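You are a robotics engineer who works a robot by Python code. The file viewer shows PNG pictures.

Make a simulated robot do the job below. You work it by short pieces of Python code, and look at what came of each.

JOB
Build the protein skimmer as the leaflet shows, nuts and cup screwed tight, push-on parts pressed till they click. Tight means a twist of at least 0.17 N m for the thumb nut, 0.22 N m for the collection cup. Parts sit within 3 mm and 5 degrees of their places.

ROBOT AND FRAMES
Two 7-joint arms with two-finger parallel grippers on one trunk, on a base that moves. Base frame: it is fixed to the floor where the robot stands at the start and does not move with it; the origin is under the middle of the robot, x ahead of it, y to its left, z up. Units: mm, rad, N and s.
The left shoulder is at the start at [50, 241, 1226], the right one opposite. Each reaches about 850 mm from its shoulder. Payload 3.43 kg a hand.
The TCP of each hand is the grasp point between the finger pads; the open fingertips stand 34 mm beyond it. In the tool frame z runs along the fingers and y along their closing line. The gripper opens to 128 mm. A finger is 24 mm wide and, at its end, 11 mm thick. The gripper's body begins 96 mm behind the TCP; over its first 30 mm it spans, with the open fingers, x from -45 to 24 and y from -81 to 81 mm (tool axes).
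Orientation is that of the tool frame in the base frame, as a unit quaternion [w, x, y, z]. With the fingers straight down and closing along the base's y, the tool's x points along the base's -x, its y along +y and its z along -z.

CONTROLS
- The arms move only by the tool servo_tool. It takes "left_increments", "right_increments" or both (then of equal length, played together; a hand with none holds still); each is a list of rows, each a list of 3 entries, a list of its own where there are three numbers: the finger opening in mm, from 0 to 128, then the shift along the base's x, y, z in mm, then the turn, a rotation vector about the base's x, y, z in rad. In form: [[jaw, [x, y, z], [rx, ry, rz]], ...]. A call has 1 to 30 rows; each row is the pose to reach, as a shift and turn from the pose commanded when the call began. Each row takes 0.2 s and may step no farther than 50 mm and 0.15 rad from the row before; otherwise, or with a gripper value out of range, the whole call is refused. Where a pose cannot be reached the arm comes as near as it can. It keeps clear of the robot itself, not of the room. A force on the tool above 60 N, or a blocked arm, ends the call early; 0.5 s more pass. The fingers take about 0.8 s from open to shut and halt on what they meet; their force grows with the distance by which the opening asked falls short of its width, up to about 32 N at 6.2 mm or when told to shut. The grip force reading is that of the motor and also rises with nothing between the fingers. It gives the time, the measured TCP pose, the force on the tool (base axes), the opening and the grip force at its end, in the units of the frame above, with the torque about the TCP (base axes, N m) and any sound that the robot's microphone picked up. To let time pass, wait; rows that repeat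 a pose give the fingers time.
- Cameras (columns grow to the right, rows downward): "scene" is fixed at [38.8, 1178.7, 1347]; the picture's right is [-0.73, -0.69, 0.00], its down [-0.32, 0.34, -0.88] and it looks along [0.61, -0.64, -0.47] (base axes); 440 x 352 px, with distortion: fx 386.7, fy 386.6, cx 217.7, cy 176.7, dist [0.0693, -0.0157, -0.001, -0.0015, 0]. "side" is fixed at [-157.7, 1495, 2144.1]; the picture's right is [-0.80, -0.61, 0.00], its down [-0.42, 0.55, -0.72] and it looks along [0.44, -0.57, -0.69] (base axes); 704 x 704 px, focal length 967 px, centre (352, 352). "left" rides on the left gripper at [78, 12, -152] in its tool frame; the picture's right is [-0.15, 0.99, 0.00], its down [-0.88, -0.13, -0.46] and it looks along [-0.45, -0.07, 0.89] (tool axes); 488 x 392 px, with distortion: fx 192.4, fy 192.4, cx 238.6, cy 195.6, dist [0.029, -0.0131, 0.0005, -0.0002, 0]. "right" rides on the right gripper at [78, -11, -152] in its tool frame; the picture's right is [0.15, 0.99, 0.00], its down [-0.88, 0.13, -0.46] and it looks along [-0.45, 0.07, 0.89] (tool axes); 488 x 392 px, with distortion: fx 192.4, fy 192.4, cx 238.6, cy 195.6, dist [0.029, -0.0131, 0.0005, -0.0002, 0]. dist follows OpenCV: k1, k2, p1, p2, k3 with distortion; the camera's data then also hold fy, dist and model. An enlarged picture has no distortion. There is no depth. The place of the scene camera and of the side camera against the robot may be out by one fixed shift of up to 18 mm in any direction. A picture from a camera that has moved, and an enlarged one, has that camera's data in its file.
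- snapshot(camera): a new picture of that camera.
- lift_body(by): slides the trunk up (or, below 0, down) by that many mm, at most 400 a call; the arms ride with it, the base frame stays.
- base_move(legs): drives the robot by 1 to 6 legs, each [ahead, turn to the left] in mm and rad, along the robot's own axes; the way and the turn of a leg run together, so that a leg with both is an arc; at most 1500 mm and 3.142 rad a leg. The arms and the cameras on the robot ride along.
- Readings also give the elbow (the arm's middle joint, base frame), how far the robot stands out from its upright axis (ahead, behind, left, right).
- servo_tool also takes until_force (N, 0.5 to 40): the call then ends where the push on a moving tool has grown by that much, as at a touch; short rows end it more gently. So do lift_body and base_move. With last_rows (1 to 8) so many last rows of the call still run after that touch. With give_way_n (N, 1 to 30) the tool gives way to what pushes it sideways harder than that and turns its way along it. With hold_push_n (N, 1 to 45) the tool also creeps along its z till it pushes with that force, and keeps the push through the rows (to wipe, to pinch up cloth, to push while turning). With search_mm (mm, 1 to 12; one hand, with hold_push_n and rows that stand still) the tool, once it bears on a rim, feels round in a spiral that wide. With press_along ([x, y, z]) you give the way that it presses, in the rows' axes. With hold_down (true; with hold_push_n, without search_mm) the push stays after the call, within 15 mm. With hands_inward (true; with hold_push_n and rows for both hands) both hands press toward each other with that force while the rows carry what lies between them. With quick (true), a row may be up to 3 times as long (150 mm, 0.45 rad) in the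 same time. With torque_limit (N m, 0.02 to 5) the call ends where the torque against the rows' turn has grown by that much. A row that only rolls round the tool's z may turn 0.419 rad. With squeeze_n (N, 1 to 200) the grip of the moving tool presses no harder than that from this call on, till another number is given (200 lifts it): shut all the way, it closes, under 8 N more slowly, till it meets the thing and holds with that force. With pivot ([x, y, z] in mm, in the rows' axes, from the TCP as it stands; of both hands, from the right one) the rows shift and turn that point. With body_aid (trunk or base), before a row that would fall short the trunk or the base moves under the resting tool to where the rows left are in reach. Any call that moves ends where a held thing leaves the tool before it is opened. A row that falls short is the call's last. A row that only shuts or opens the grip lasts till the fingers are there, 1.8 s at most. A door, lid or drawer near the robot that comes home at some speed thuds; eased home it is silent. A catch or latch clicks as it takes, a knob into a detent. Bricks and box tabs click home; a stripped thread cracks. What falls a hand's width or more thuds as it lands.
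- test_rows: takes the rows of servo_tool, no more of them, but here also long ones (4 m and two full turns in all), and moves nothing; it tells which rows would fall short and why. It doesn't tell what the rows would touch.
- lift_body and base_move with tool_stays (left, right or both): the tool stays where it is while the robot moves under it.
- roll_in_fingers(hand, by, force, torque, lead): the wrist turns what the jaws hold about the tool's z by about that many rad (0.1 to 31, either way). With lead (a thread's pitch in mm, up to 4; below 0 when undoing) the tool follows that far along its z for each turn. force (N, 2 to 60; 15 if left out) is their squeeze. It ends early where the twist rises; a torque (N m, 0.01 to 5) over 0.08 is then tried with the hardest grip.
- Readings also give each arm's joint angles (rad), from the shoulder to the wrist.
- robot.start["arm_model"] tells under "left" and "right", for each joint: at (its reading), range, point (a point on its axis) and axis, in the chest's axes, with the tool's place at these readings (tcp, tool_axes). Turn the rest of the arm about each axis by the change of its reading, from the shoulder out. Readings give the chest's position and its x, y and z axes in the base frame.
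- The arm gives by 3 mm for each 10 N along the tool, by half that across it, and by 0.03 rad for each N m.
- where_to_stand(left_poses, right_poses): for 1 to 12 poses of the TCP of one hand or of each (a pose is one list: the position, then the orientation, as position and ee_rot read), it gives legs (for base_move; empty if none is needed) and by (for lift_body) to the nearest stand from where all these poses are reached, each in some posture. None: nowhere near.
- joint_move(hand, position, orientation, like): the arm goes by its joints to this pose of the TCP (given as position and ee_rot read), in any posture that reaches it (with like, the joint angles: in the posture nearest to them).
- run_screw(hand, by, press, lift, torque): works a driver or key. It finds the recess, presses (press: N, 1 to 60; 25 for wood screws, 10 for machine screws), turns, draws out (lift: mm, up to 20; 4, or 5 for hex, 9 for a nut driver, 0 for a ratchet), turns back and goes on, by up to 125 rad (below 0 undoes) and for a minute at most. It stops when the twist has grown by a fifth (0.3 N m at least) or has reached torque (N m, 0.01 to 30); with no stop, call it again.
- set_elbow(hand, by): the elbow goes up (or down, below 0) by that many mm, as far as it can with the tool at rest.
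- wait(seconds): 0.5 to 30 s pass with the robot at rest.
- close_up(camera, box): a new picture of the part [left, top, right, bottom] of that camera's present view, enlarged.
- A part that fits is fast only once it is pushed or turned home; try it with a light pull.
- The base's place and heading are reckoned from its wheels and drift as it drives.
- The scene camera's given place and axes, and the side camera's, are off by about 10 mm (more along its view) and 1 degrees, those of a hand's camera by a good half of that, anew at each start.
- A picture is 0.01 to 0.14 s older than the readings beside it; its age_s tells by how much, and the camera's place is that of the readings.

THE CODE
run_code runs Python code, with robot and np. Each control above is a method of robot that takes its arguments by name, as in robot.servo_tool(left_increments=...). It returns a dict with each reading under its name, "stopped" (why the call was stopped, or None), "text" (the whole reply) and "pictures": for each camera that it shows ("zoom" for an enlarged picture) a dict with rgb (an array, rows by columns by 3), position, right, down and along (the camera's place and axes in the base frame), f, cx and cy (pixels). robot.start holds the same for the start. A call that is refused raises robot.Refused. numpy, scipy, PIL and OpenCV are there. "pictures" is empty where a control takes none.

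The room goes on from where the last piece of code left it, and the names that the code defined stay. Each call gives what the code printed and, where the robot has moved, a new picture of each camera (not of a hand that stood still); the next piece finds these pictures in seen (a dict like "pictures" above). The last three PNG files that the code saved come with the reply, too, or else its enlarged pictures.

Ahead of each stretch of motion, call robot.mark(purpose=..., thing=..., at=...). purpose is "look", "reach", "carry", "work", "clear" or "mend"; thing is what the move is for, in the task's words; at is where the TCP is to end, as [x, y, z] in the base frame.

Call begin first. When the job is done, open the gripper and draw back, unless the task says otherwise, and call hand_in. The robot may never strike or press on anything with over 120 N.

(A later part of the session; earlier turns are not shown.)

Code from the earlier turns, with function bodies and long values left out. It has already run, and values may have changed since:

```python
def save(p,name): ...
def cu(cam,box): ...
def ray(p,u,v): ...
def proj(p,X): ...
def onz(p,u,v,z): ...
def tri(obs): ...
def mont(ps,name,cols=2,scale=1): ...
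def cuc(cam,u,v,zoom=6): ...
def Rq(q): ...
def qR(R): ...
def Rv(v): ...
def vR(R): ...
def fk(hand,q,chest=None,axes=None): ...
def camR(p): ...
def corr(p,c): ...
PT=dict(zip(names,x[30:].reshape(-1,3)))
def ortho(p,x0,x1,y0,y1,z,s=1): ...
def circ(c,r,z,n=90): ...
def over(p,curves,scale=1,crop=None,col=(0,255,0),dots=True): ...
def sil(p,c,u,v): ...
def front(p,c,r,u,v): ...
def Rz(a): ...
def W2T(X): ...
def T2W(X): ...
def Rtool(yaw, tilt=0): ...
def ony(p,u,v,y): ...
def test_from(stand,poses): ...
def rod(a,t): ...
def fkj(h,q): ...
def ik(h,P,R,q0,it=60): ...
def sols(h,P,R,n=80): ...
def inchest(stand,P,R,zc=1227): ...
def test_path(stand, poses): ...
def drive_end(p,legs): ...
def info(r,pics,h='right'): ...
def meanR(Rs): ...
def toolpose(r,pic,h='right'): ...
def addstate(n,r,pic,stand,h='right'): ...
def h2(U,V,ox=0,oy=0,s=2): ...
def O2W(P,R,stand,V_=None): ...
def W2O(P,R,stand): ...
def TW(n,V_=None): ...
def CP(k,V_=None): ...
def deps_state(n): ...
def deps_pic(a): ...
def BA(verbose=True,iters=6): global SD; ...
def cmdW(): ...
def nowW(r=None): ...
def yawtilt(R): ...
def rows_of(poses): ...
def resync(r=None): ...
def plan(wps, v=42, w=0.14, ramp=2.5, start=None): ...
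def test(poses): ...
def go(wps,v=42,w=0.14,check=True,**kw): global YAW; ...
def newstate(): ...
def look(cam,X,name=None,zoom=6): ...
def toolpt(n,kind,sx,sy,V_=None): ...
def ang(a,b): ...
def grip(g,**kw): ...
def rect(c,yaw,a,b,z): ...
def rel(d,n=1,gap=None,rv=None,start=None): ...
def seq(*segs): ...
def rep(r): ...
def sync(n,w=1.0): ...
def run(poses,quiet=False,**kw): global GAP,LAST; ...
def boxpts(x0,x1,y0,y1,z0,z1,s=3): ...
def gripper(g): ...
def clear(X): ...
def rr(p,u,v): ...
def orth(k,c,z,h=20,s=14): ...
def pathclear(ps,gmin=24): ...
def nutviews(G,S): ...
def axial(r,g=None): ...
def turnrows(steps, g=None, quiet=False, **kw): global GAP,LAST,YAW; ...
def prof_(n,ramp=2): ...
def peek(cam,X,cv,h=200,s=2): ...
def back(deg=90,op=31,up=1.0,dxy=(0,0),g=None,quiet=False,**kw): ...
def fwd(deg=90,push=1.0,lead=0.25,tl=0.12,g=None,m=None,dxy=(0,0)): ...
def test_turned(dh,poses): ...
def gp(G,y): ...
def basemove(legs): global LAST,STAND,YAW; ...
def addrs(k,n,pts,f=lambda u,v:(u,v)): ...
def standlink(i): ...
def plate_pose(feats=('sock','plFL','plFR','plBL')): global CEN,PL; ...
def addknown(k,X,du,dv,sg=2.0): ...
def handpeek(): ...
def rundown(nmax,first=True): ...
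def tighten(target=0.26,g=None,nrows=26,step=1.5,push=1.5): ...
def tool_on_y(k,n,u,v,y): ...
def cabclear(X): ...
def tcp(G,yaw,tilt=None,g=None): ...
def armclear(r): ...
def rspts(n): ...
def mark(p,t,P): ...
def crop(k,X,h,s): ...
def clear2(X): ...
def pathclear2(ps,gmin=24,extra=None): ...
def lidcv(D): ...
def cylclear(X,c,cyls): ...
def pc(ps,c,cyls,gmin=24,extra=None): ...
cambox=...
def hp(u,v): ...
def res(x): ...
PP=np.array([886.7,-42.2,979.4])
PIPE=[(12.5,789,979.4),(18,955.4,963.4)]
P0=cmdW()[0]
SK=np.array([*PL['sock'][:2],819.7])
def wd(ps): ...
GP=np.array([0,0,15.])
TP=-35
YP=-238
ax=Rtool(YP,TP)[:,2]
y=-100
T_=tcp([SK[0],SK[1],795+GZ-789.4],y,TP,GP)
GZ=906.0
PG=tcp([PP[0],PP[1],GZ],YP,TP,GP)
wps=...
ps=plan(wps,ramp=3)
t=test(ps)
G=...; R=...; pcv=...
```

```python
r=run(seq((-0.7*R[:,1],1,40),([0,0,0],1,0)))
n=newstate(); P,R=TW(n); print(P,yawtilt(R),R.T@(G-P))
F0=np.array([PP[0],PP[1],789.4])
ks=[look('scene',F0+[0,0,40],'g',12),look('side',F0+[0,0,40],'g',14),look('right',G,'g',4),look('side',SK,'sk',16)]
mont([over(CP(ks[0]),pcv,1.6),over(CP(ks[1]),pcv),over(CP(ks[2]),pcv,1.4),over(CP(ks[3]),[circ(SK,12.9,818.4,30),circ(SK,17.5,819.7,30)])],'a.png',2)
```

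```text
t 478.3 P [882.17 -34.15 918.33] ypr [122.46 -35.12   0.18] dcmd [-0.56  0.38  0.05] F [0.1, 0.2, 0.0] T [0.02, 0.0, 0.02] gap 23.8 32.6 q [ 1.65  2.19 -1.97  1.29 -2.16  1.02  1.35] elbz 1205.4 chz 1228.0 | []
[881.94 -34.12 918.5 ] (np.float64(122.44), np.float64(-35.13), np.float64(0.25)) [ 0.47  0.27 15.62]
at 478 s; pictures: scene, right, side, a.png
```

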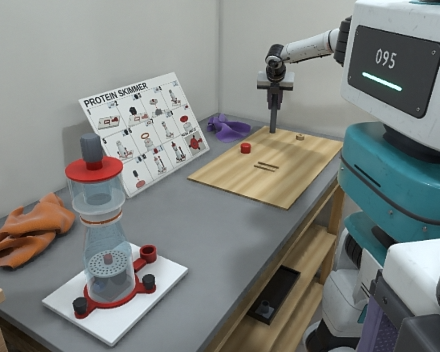

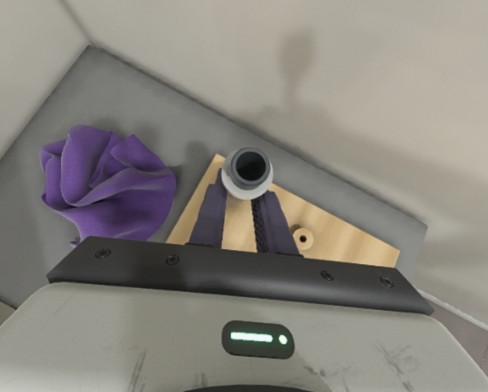

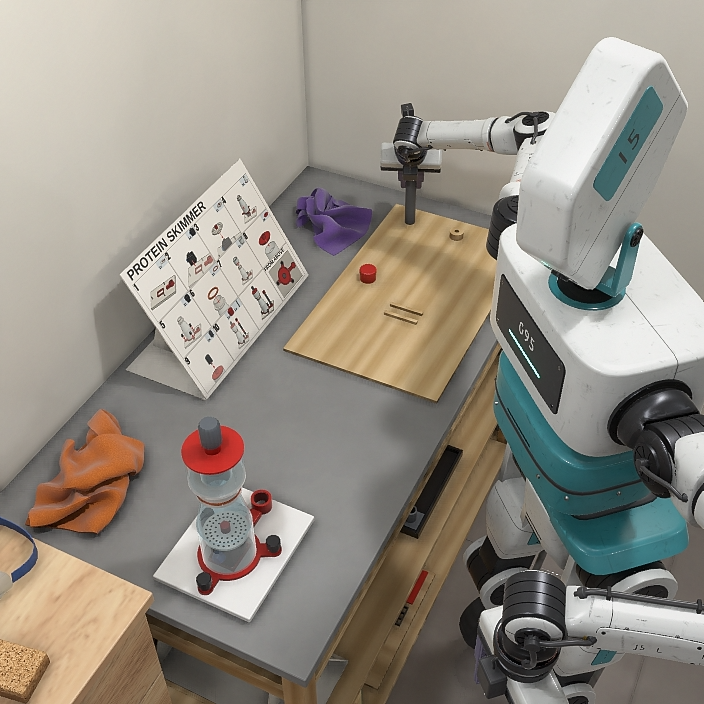

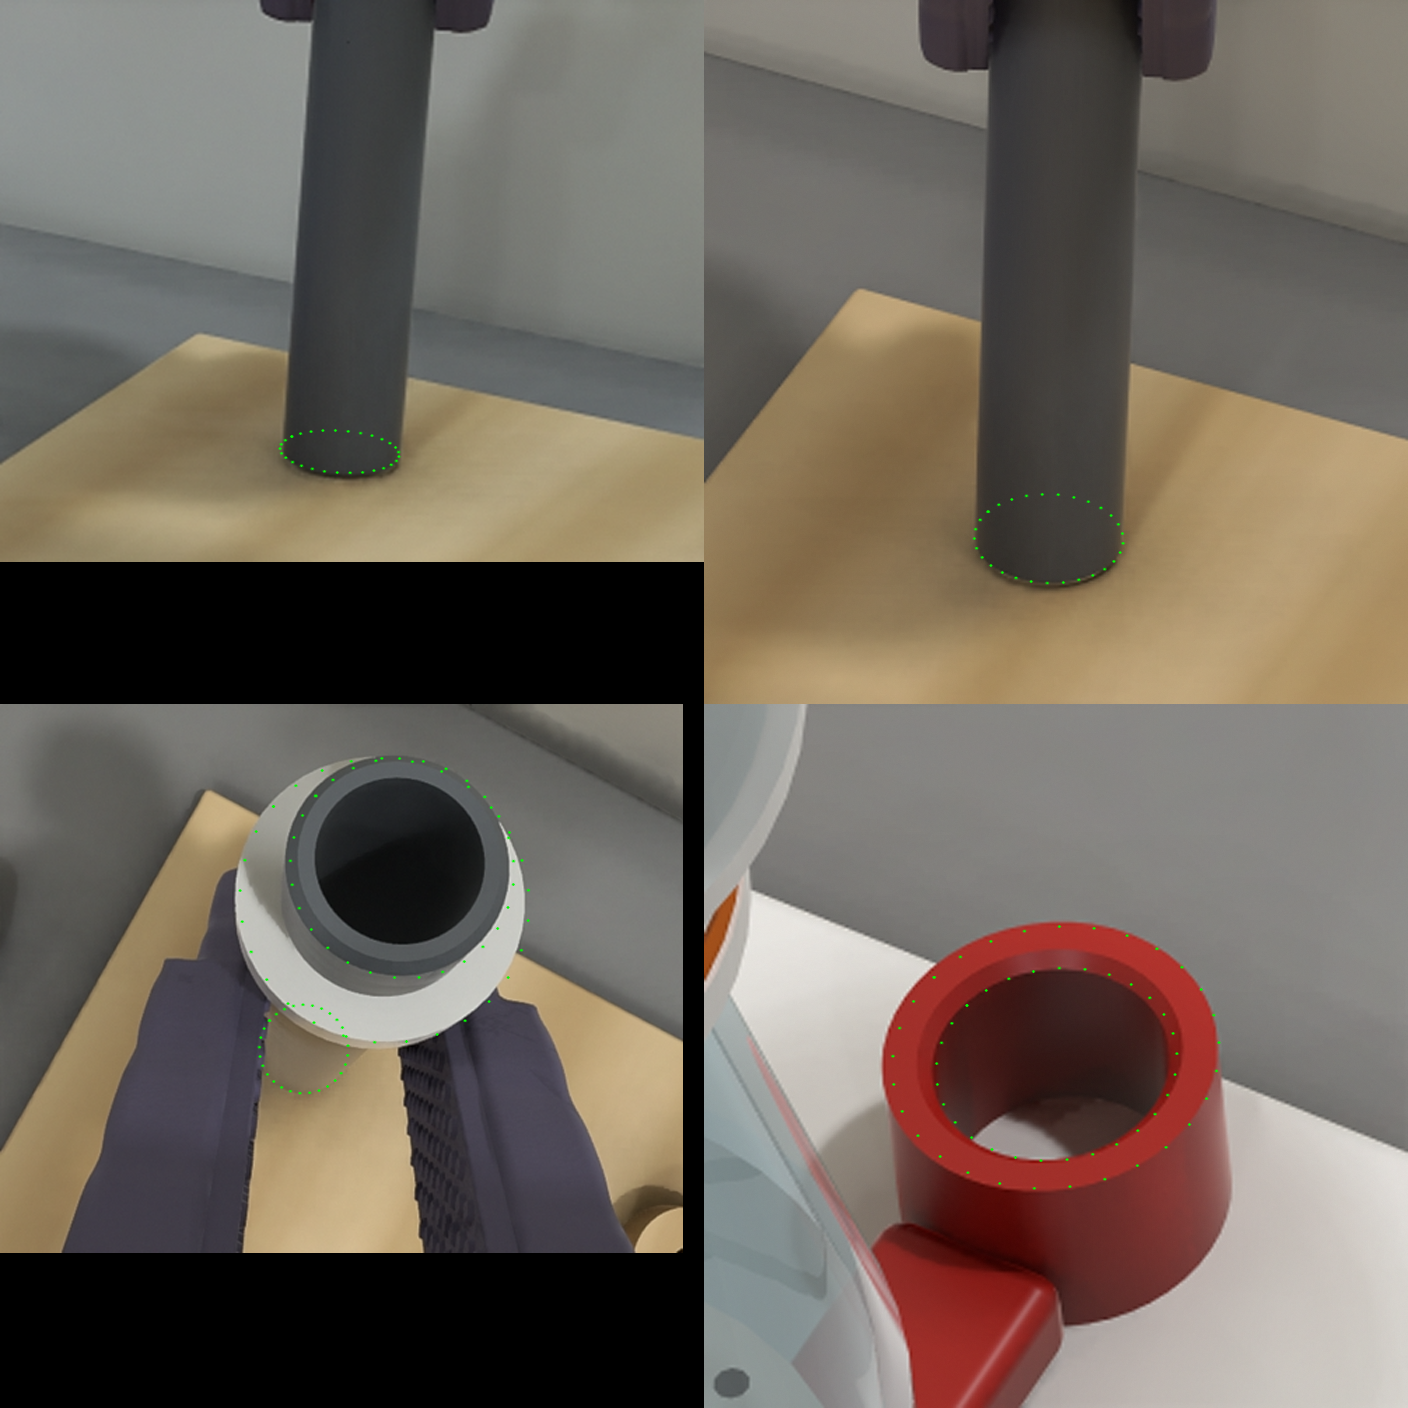

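```python
SK=SK+[0.3,0.35,0]
GF=R.T@(F0+[-0.2,-0.1,0]-P); UP=R.T@np.array([0,0,1.]); print(GF,UP)
pipepts=(np.vstack([circ(PP,12.5,z,16) for z in np.linspace(789.4,979.4,12)]+[circ(PP,18,960,20)])-P)@R
CAP=PT['cap']
y=-98; H=tcp(SK+[0,0,8],y,TP,GF); P0=cmdW()[0]
w2=[(P0+[0,2,28],YP,TP,0),(tcp([855,380,980],-172,TP,GP),-172,TP,0),(H+[22,-30,22],y-4,TP,0),(H,y,TP,0)]
ps=plan(w2,ramp=3.5); t=test(ps)
print(len(ps),t,min(pathclear2(ps,extra=pipepts)),min(pc(ps,CAP,[(19,789,817)],extra=pipepts)),pc(ps,SK,[(18,795,820)],extra=pipepts)[-6:],max(W2T(P+R@GP)[0] for g,P,R in ps))
if 'every row' in t and len(ps)<=30:
    mark('carry','pipe',H)
    r=run(ps); YAW=y
    n=newstate(); P,R=TW(n); D=P+R@GF; print(P,yawtilt(R),D-SK,R@UP)
    ks=[look('scene',SK+[0,0,10],'c',12),look('side',SK+[0,0,10],'c',16),look('right',D,'l',5)]
    cc=[circ(D,12.5,D[2]+1.5,30),circ(SK,18,SK[2],30)]
    mont([over(CP(ks[0]),cc,1.6),over(CP(ks[1]),cc),over(CP(ks[2]),cc+[circ(D+188*(R@UP),12.5,D[2]+188,30)],1.4)],'a.png',2)
```

```text
[-66.64  -0.01 110.97] [ 0.58  0.   -0.82]
25 every row is in reach 44.8 39 [124, 84, 47, 27, 15, 7] 914.4071735378493
t 483.7 P [608.19 783.23 957.81] ypr [-97.35 -35.11  -0.08] dcmd [-0.07 -0.07  0.99] F [-0.4, -0.4, -0.4] T [-0.02, -0.02, 0.01] gap 23.9 31.6 q [ 1.46  0.99 -1.7   2.07 -2.16  0.93  0.8 ] elbz 1202.2 chz 1226.2 | []
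[607.79 783.09 957.87] (np.float64(-97.4), np.float64(-35.09), np.float64(-0.03)) [-0.6   0.01  9.06] [0. 0. 1.]
at 484 s; pictures: scene, right, side, a.png
```

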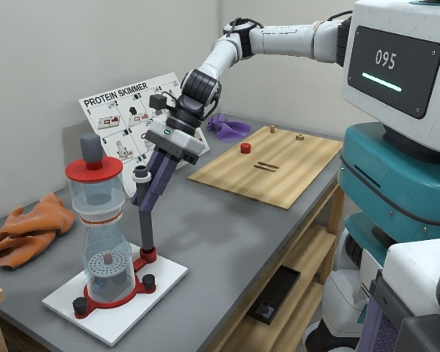

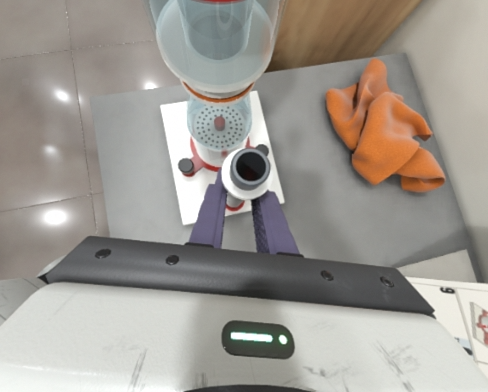

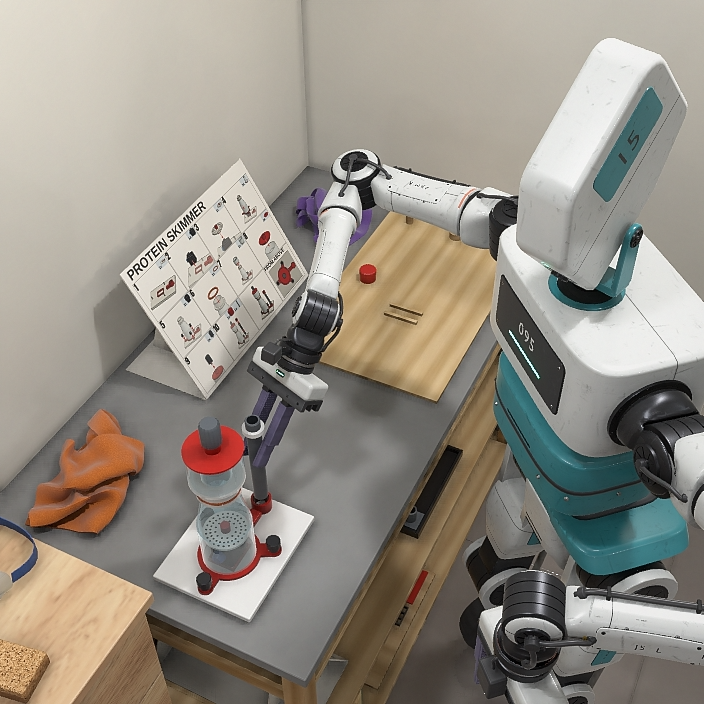

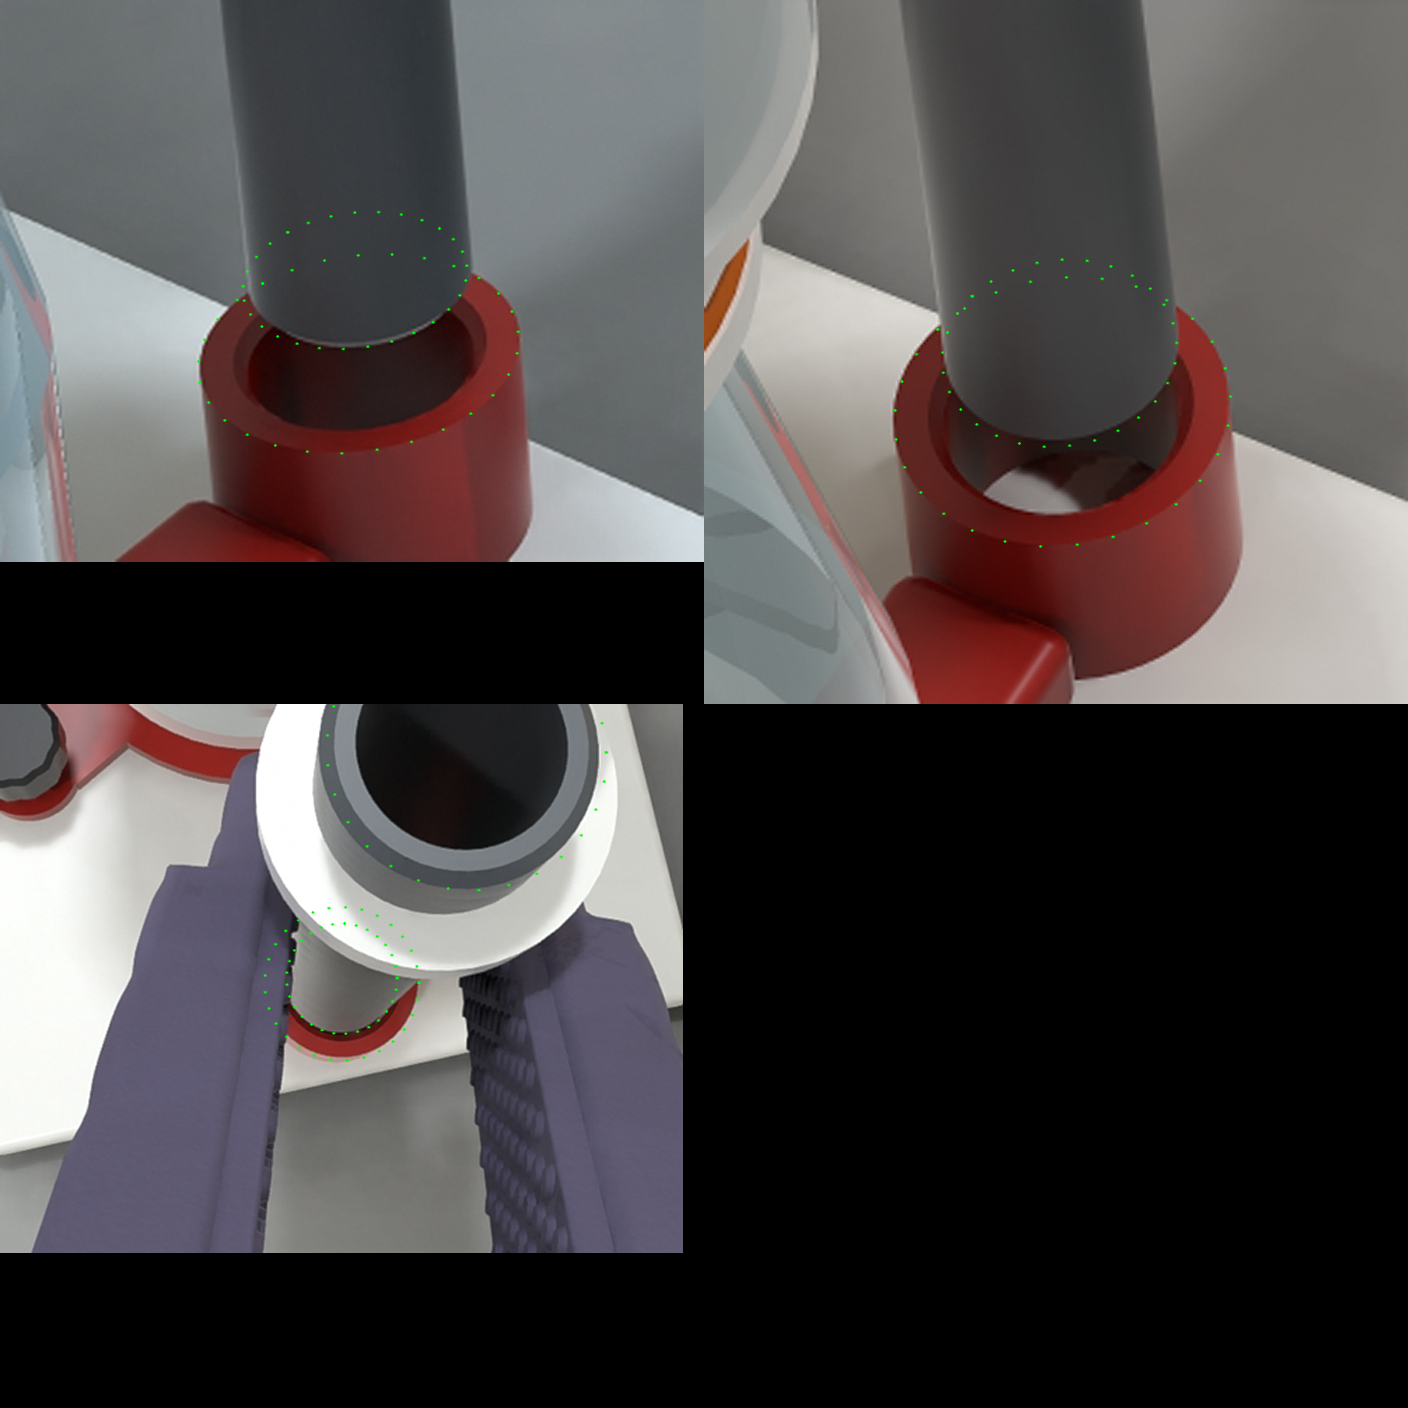

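```python
mark('carry','pipe',H-[0,0,33])
r=run(seq(([0.2,0.4,-4],1),([0,0,-33],10)),until_force=6)
n=newstate(); P,R=TW(n); D=P+R@GF; print(P,yawtilt(R),D-SK,R@UP)
ks=[look('scene',SK+[0,0,80],'c',3),look('side',SK+[0,0,80],'c',5)]
cc=[circ(SK,18,SK[2],30),circ(SK,12.5,795+188,30),circ(SK,18,795+174,30)]
mont([over(CP(ks[0]),cc,1.6),over(CP(ks[1]),cc)],'a.png',2)
```

```text
t 486.6 P [608.85 783.5  923.5 ] ypr [-97.46 -34.99   0.05] dcmd [ 0.4  -0.2   0.04] F [-0.1, 0.4, -1.6] T [0.0, -0.05, 0.02] gap 23.9 32.4 q [ 1.38  0.97 -1.71  2.03 -2.25  0.89  0.82] elbz 1185.7 chz 1226.1 | ['heard: snap', "stopped in row 11 (right hand): the force on the tool changed by as much as was asked; the commanded pose now lies on the row's line, as far along as the tool got"]
[609.   783.6  923.86] (np.float64(-97.47), np.float64(-34.99), np.float64(0.08)) [  0.84   0.26 -24.97] [0. 0. 1.]
at 487 s; pictures: scene, right, side, a.png
```

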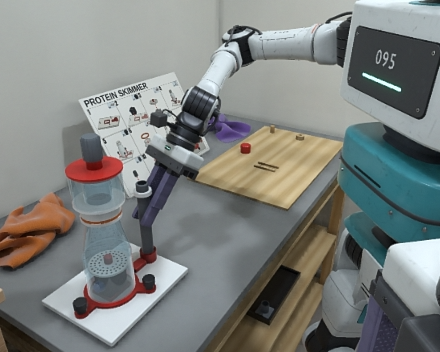

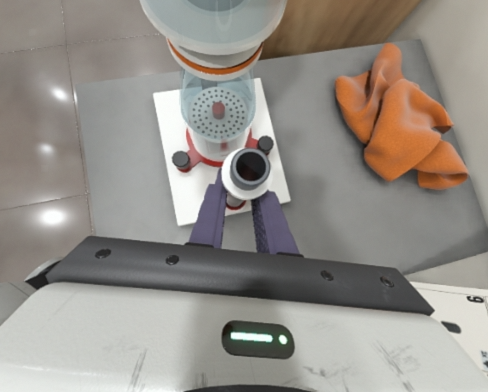

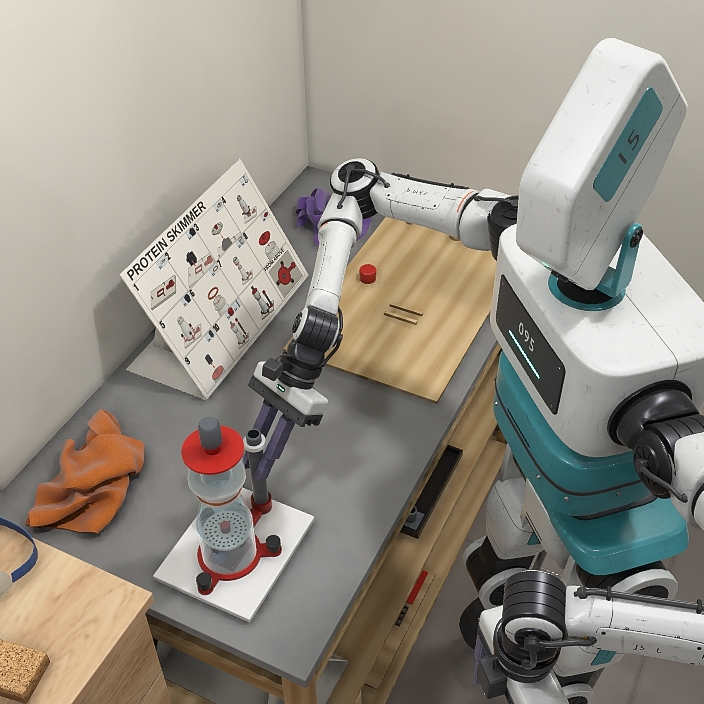

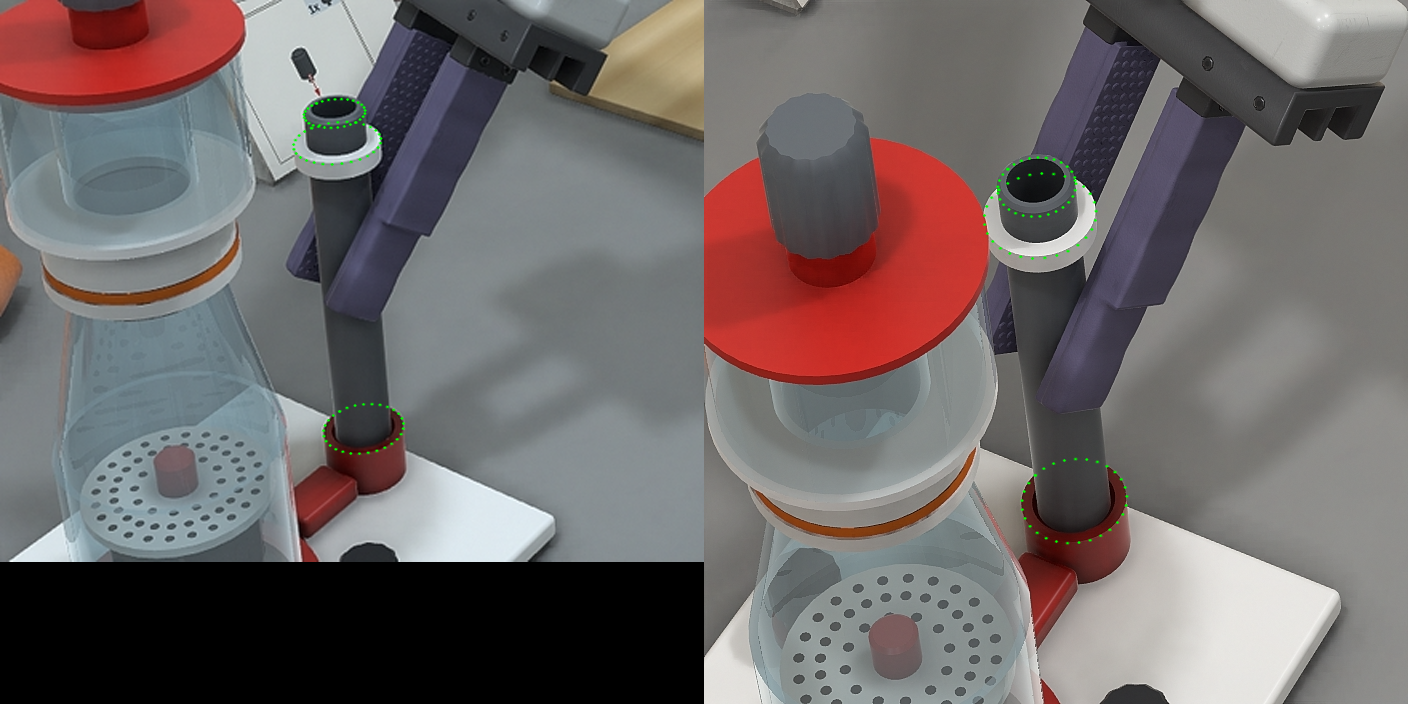

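```python
mark('work','pipe',cmdW()[0])
r=run(seq(([0,0,1.5],1)))
n=newstate(); P,R=TW(n); D=P+R@GF; print(D-SK)
ks=[look('scene',F0,'f',14),look('scene',CAP-[0,0,10],'k',14),look('side',CAP-[0,0,10],'k',16),look('side',SK+[0,0,155],'t',16)]
capcv=[circ(CAP,18.7,816.2,30),circ(CAP,18.7,789.4,30)]
mont([over(CP(ks[0]),[circ(F0,12.5,789.4,30)],1.6),over(CP(ks[1]),capcv,1.6),over(CP(ks[2]),capcv),over(CP(ks[3]),cc)],'a.png',2)
```

```text
t 487.0 P [608.48 783.5  923.57] ypr [-97.41 -34.99   0.03] dcmd [ 0.02 -0.19 -1.39] F [-0.3, 0.8, -4.7] T [0.09, -0.1, -0.03] gap 23.9 31.8 q [ 1.38  0.97 -1.71  2.04 -2.25  0.89  0.82] elbz 1188.6 chz 1226.2 | []
[  0.56   0.27 -24.93]
at 487 s; pictures: scene, side, a.png
```

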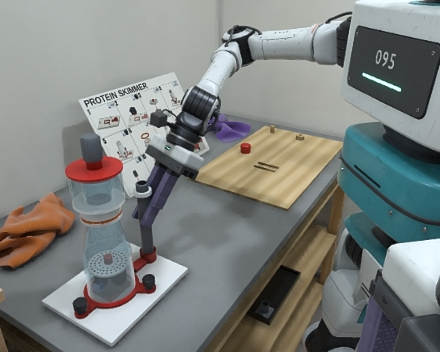

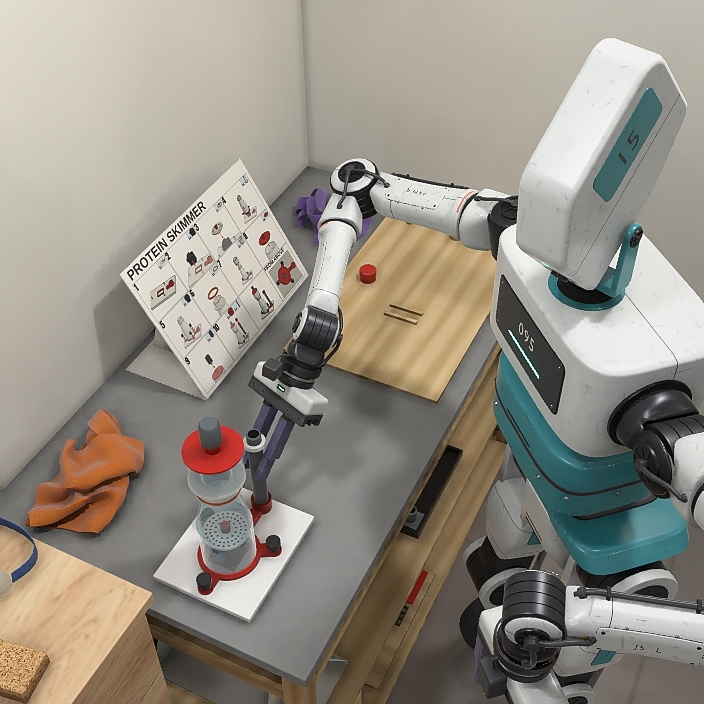

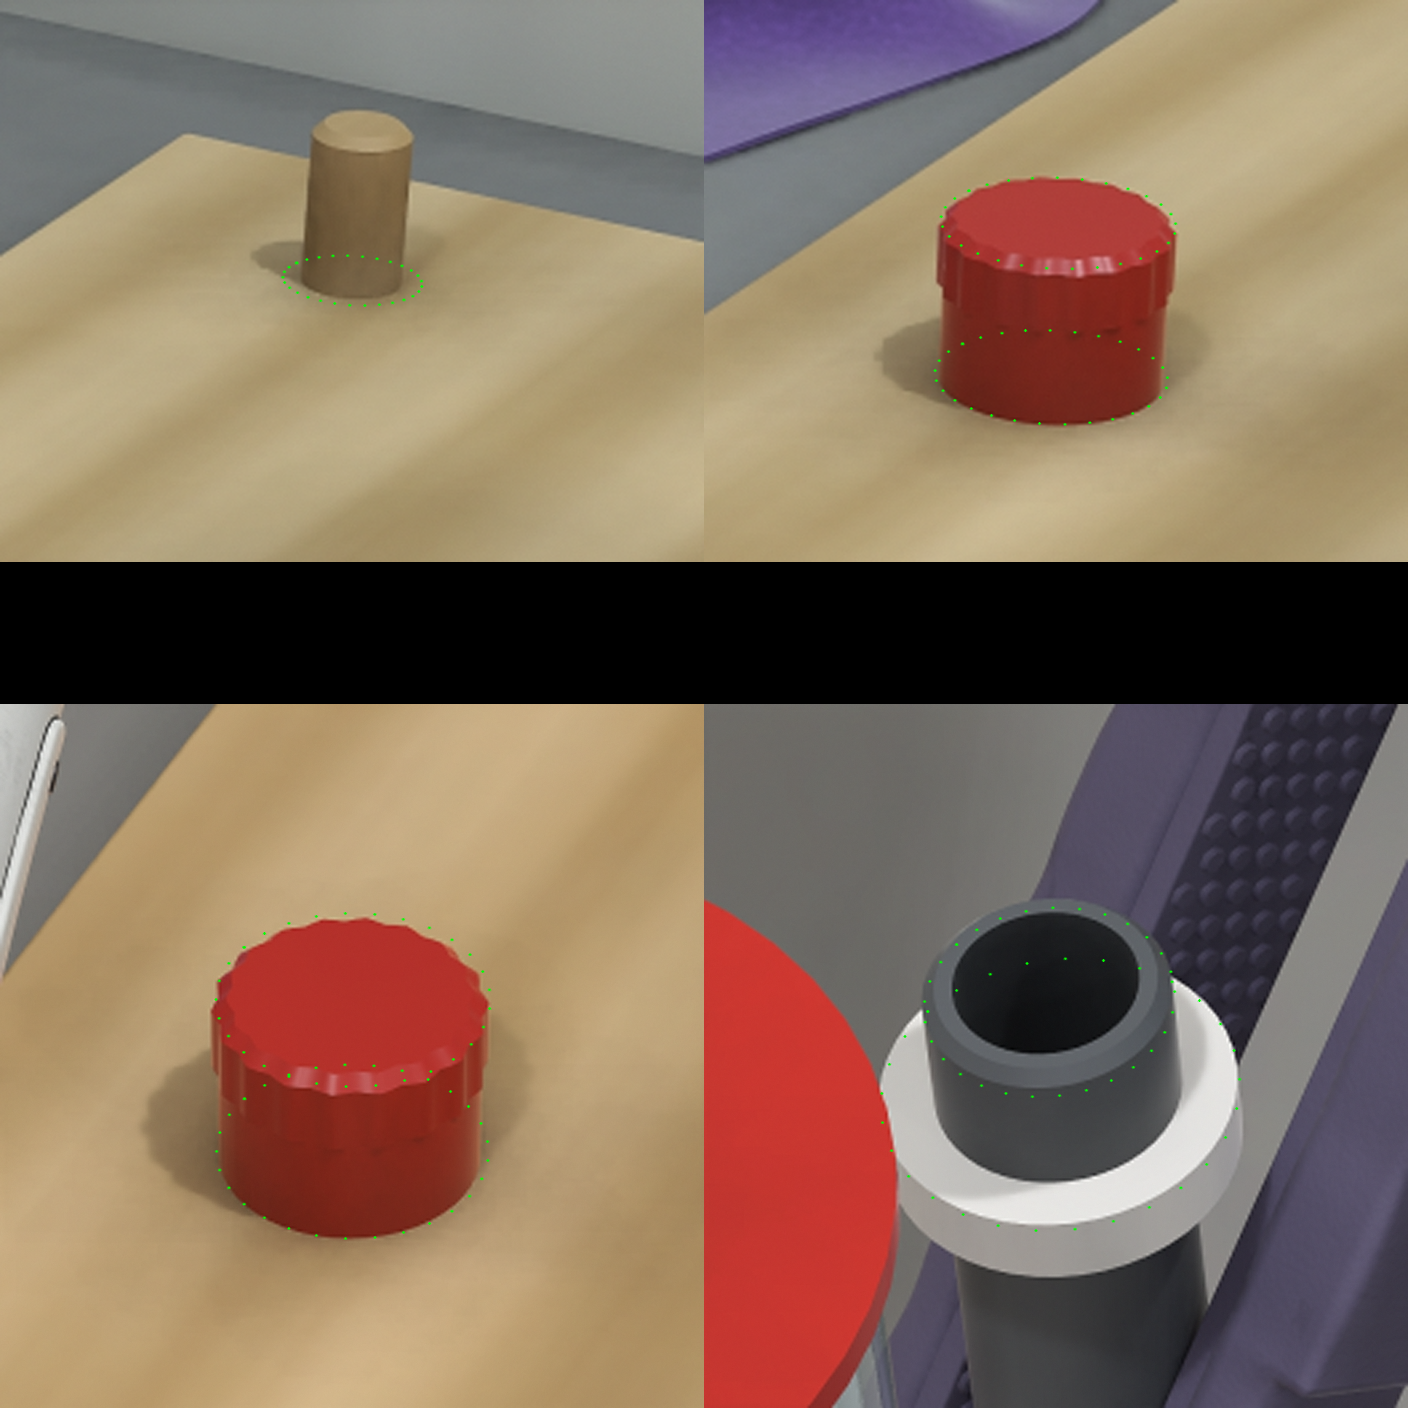

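```python
PIPE2=[(12.5,795,985.5),(18,961,969.5),(18,795,820)]
P0,R0=cmdW(); P0=P0-[0,0,1.5]; ax=R0[:,2]; YC=-212
wps=[(P0-45*ax,-98,TP,54),(P0-70*ax+[8,-55,0],-104,-31,56),([790,400,950],-175,-10,58),([CAP[0],CAP[1]+8,885],YC+3,0,58),([CAP[0],CAP[1],831.5],YC,0,58)]
ps=plan(wps,start=(P0,-98,TP,54),ramp=3); t=test(ps); print(len(ps),t,min(pathclear2(ps)),pc(ps,SK,PIPE2)[:7],min(wd(ps)),max(W2T(x)[0] for g,P,R in ps for x in P+cambox@R.T))
if 'every row' in t and min(pc(ps,SK,PIPE2))>=8:
    mark('clear','pipe',P0)
    r=run(seq(([0,0,-1.5],1,54)))
    mark('reach','cap',wps[-1][0])
    r=run(plan(wps,ramp=3)); YAW=YC
    n=newstate(); P,R=TW(n); print(P,yawtilt(R),R.T@(CAP-P))
    ks=[look('scene',CAP-[0,0,10],'k',14),look('side',CAP-[0,0,10],'k',16),look('right',CAP,'k',5),look('side',SK+[0,0,155],'t',16)]
    mont([over(CP(ks[0]),capcv,1.6),over(CP(ks[1]),capcv),over(CP(ks[2]),capcv,1.4),over(CP(ks[3]),cc)],'a.png',2)
```

```text
21 every row is in reach 46.9 [12, 13, 26, 60, 92, 124, 155] 249 960.8816003984584
t 487.9 P [608.83 783.84 924.22] ypr [-97.46 -35.07  -0.02] dcmd [0.37 0.14 0.76] F [-0.3, 0.0, 0.1] T [0.0, 0.0, -0.01] gap 53.9 0.0 q [ 1.38  0.97 -1.71  2.03 -2.25  0.89  0.82] elbz 1186.9 chz 1226.3 | []
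t 492.4 P [841.18 182.28 831.78] ypr [148.46   0.03   0.02] dcmd [ 0.99 -0.13  0.28] F [0.4, 0.1, -0.6] T [0.03, -0.01, 0.02] gap 56.8 0.1 q [ 1.58  1.95 -2.12  1.35 -1.44  1.05  0.87] elbz 1216.2 chz 1226.6 | []
[840.76 182.48 832.3 ] (np.float64(148.47), np.float64(0.08), np.float64(0.08)) [-0.43  0.34 16.07]
at 492 s; pictures: scene, right, side, a.png
```

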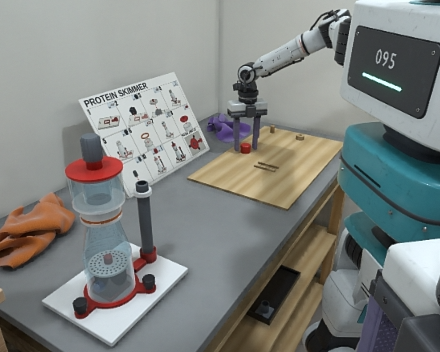

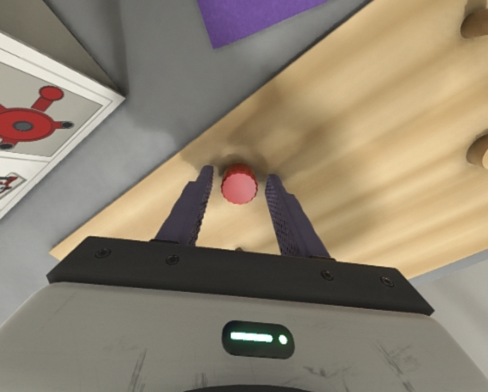

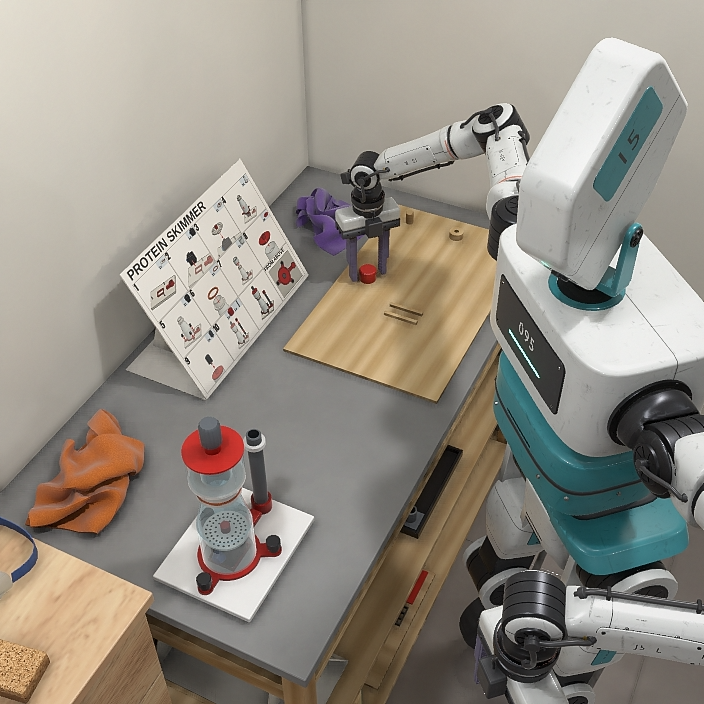

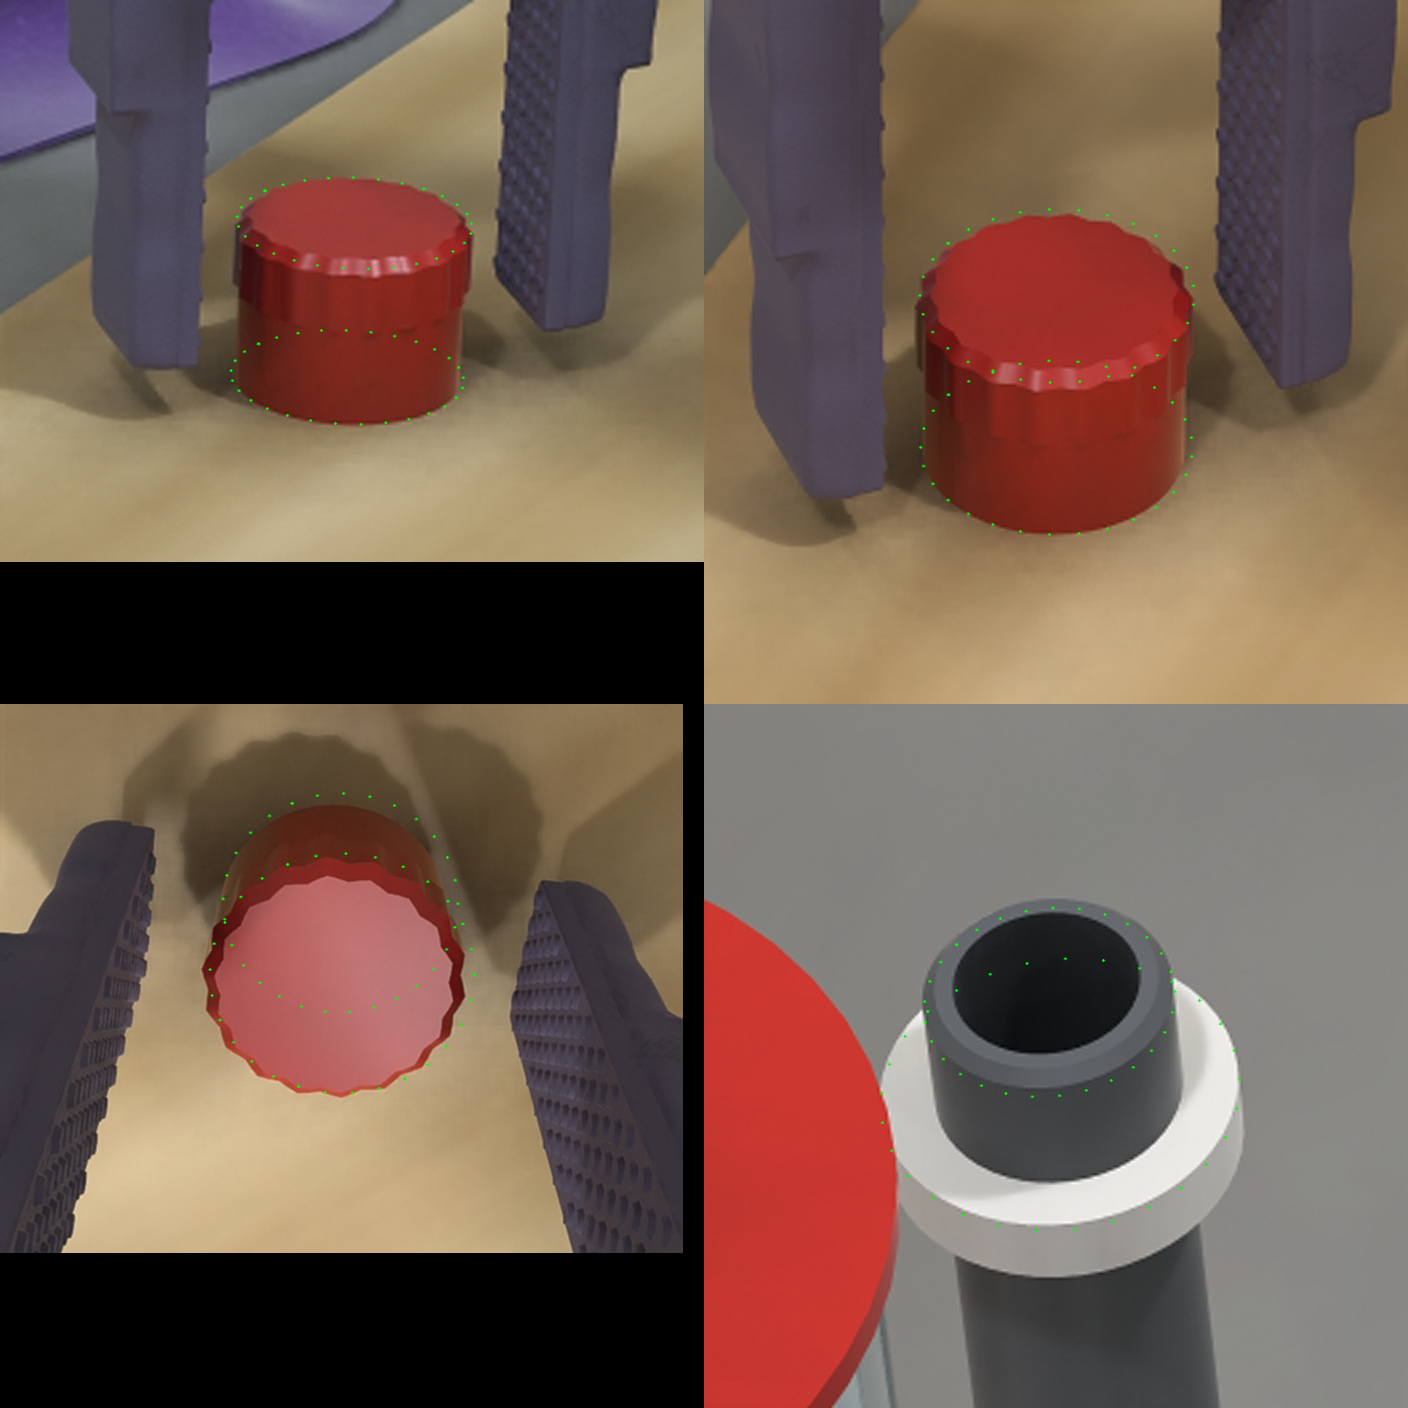

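```python
r=grip(0)
n=newstate(); P,R=TW(n); print(P,yawtilt(R),R.T@(CAP-P))
PTOP=np.array([SK[0]+0.35,SK[1]-0.5,985.0])
tc=[circ(PTOP,9.5,985,30),circ(PTOP,18,969,30)]
ks=[look('side',CAP-[0,0,10],'k',16),look('right',CAP,'k',5),look('scene',PTOP-[0,0,8],'t',14),look('side',PTOP-[0,0,8],'t',16)]
mont([over(CP(ks[0]),capcv),over(CP(ks[1]),capcv,1.4),over(CP(ks[2]),tc,1.6),over(CP(ks[3]),tc)],'a.png',2)
```

```text
t 493.5 P [841.43 182.01 832.18] ypr [148.41  -0.03  -0.05] dcmd [ 1.24 -0.4   0.68] F [0.1, 0.2, -0.3] T [0.01, 0.01, -0.01] gap 36.3 31.9 q [ 1.58  1.95 -2.12  1.35 -1.44  1.05  0.87] elbz 1217.7 chz 1226.6 | []
[840.95 182.33 832.63] (np.float64(148.43), np.float64(0.02), np.float64(0.02)) [-0.68  0.32 16.4 ]
at 494 s; pictures: scene, right, side, a.png
```

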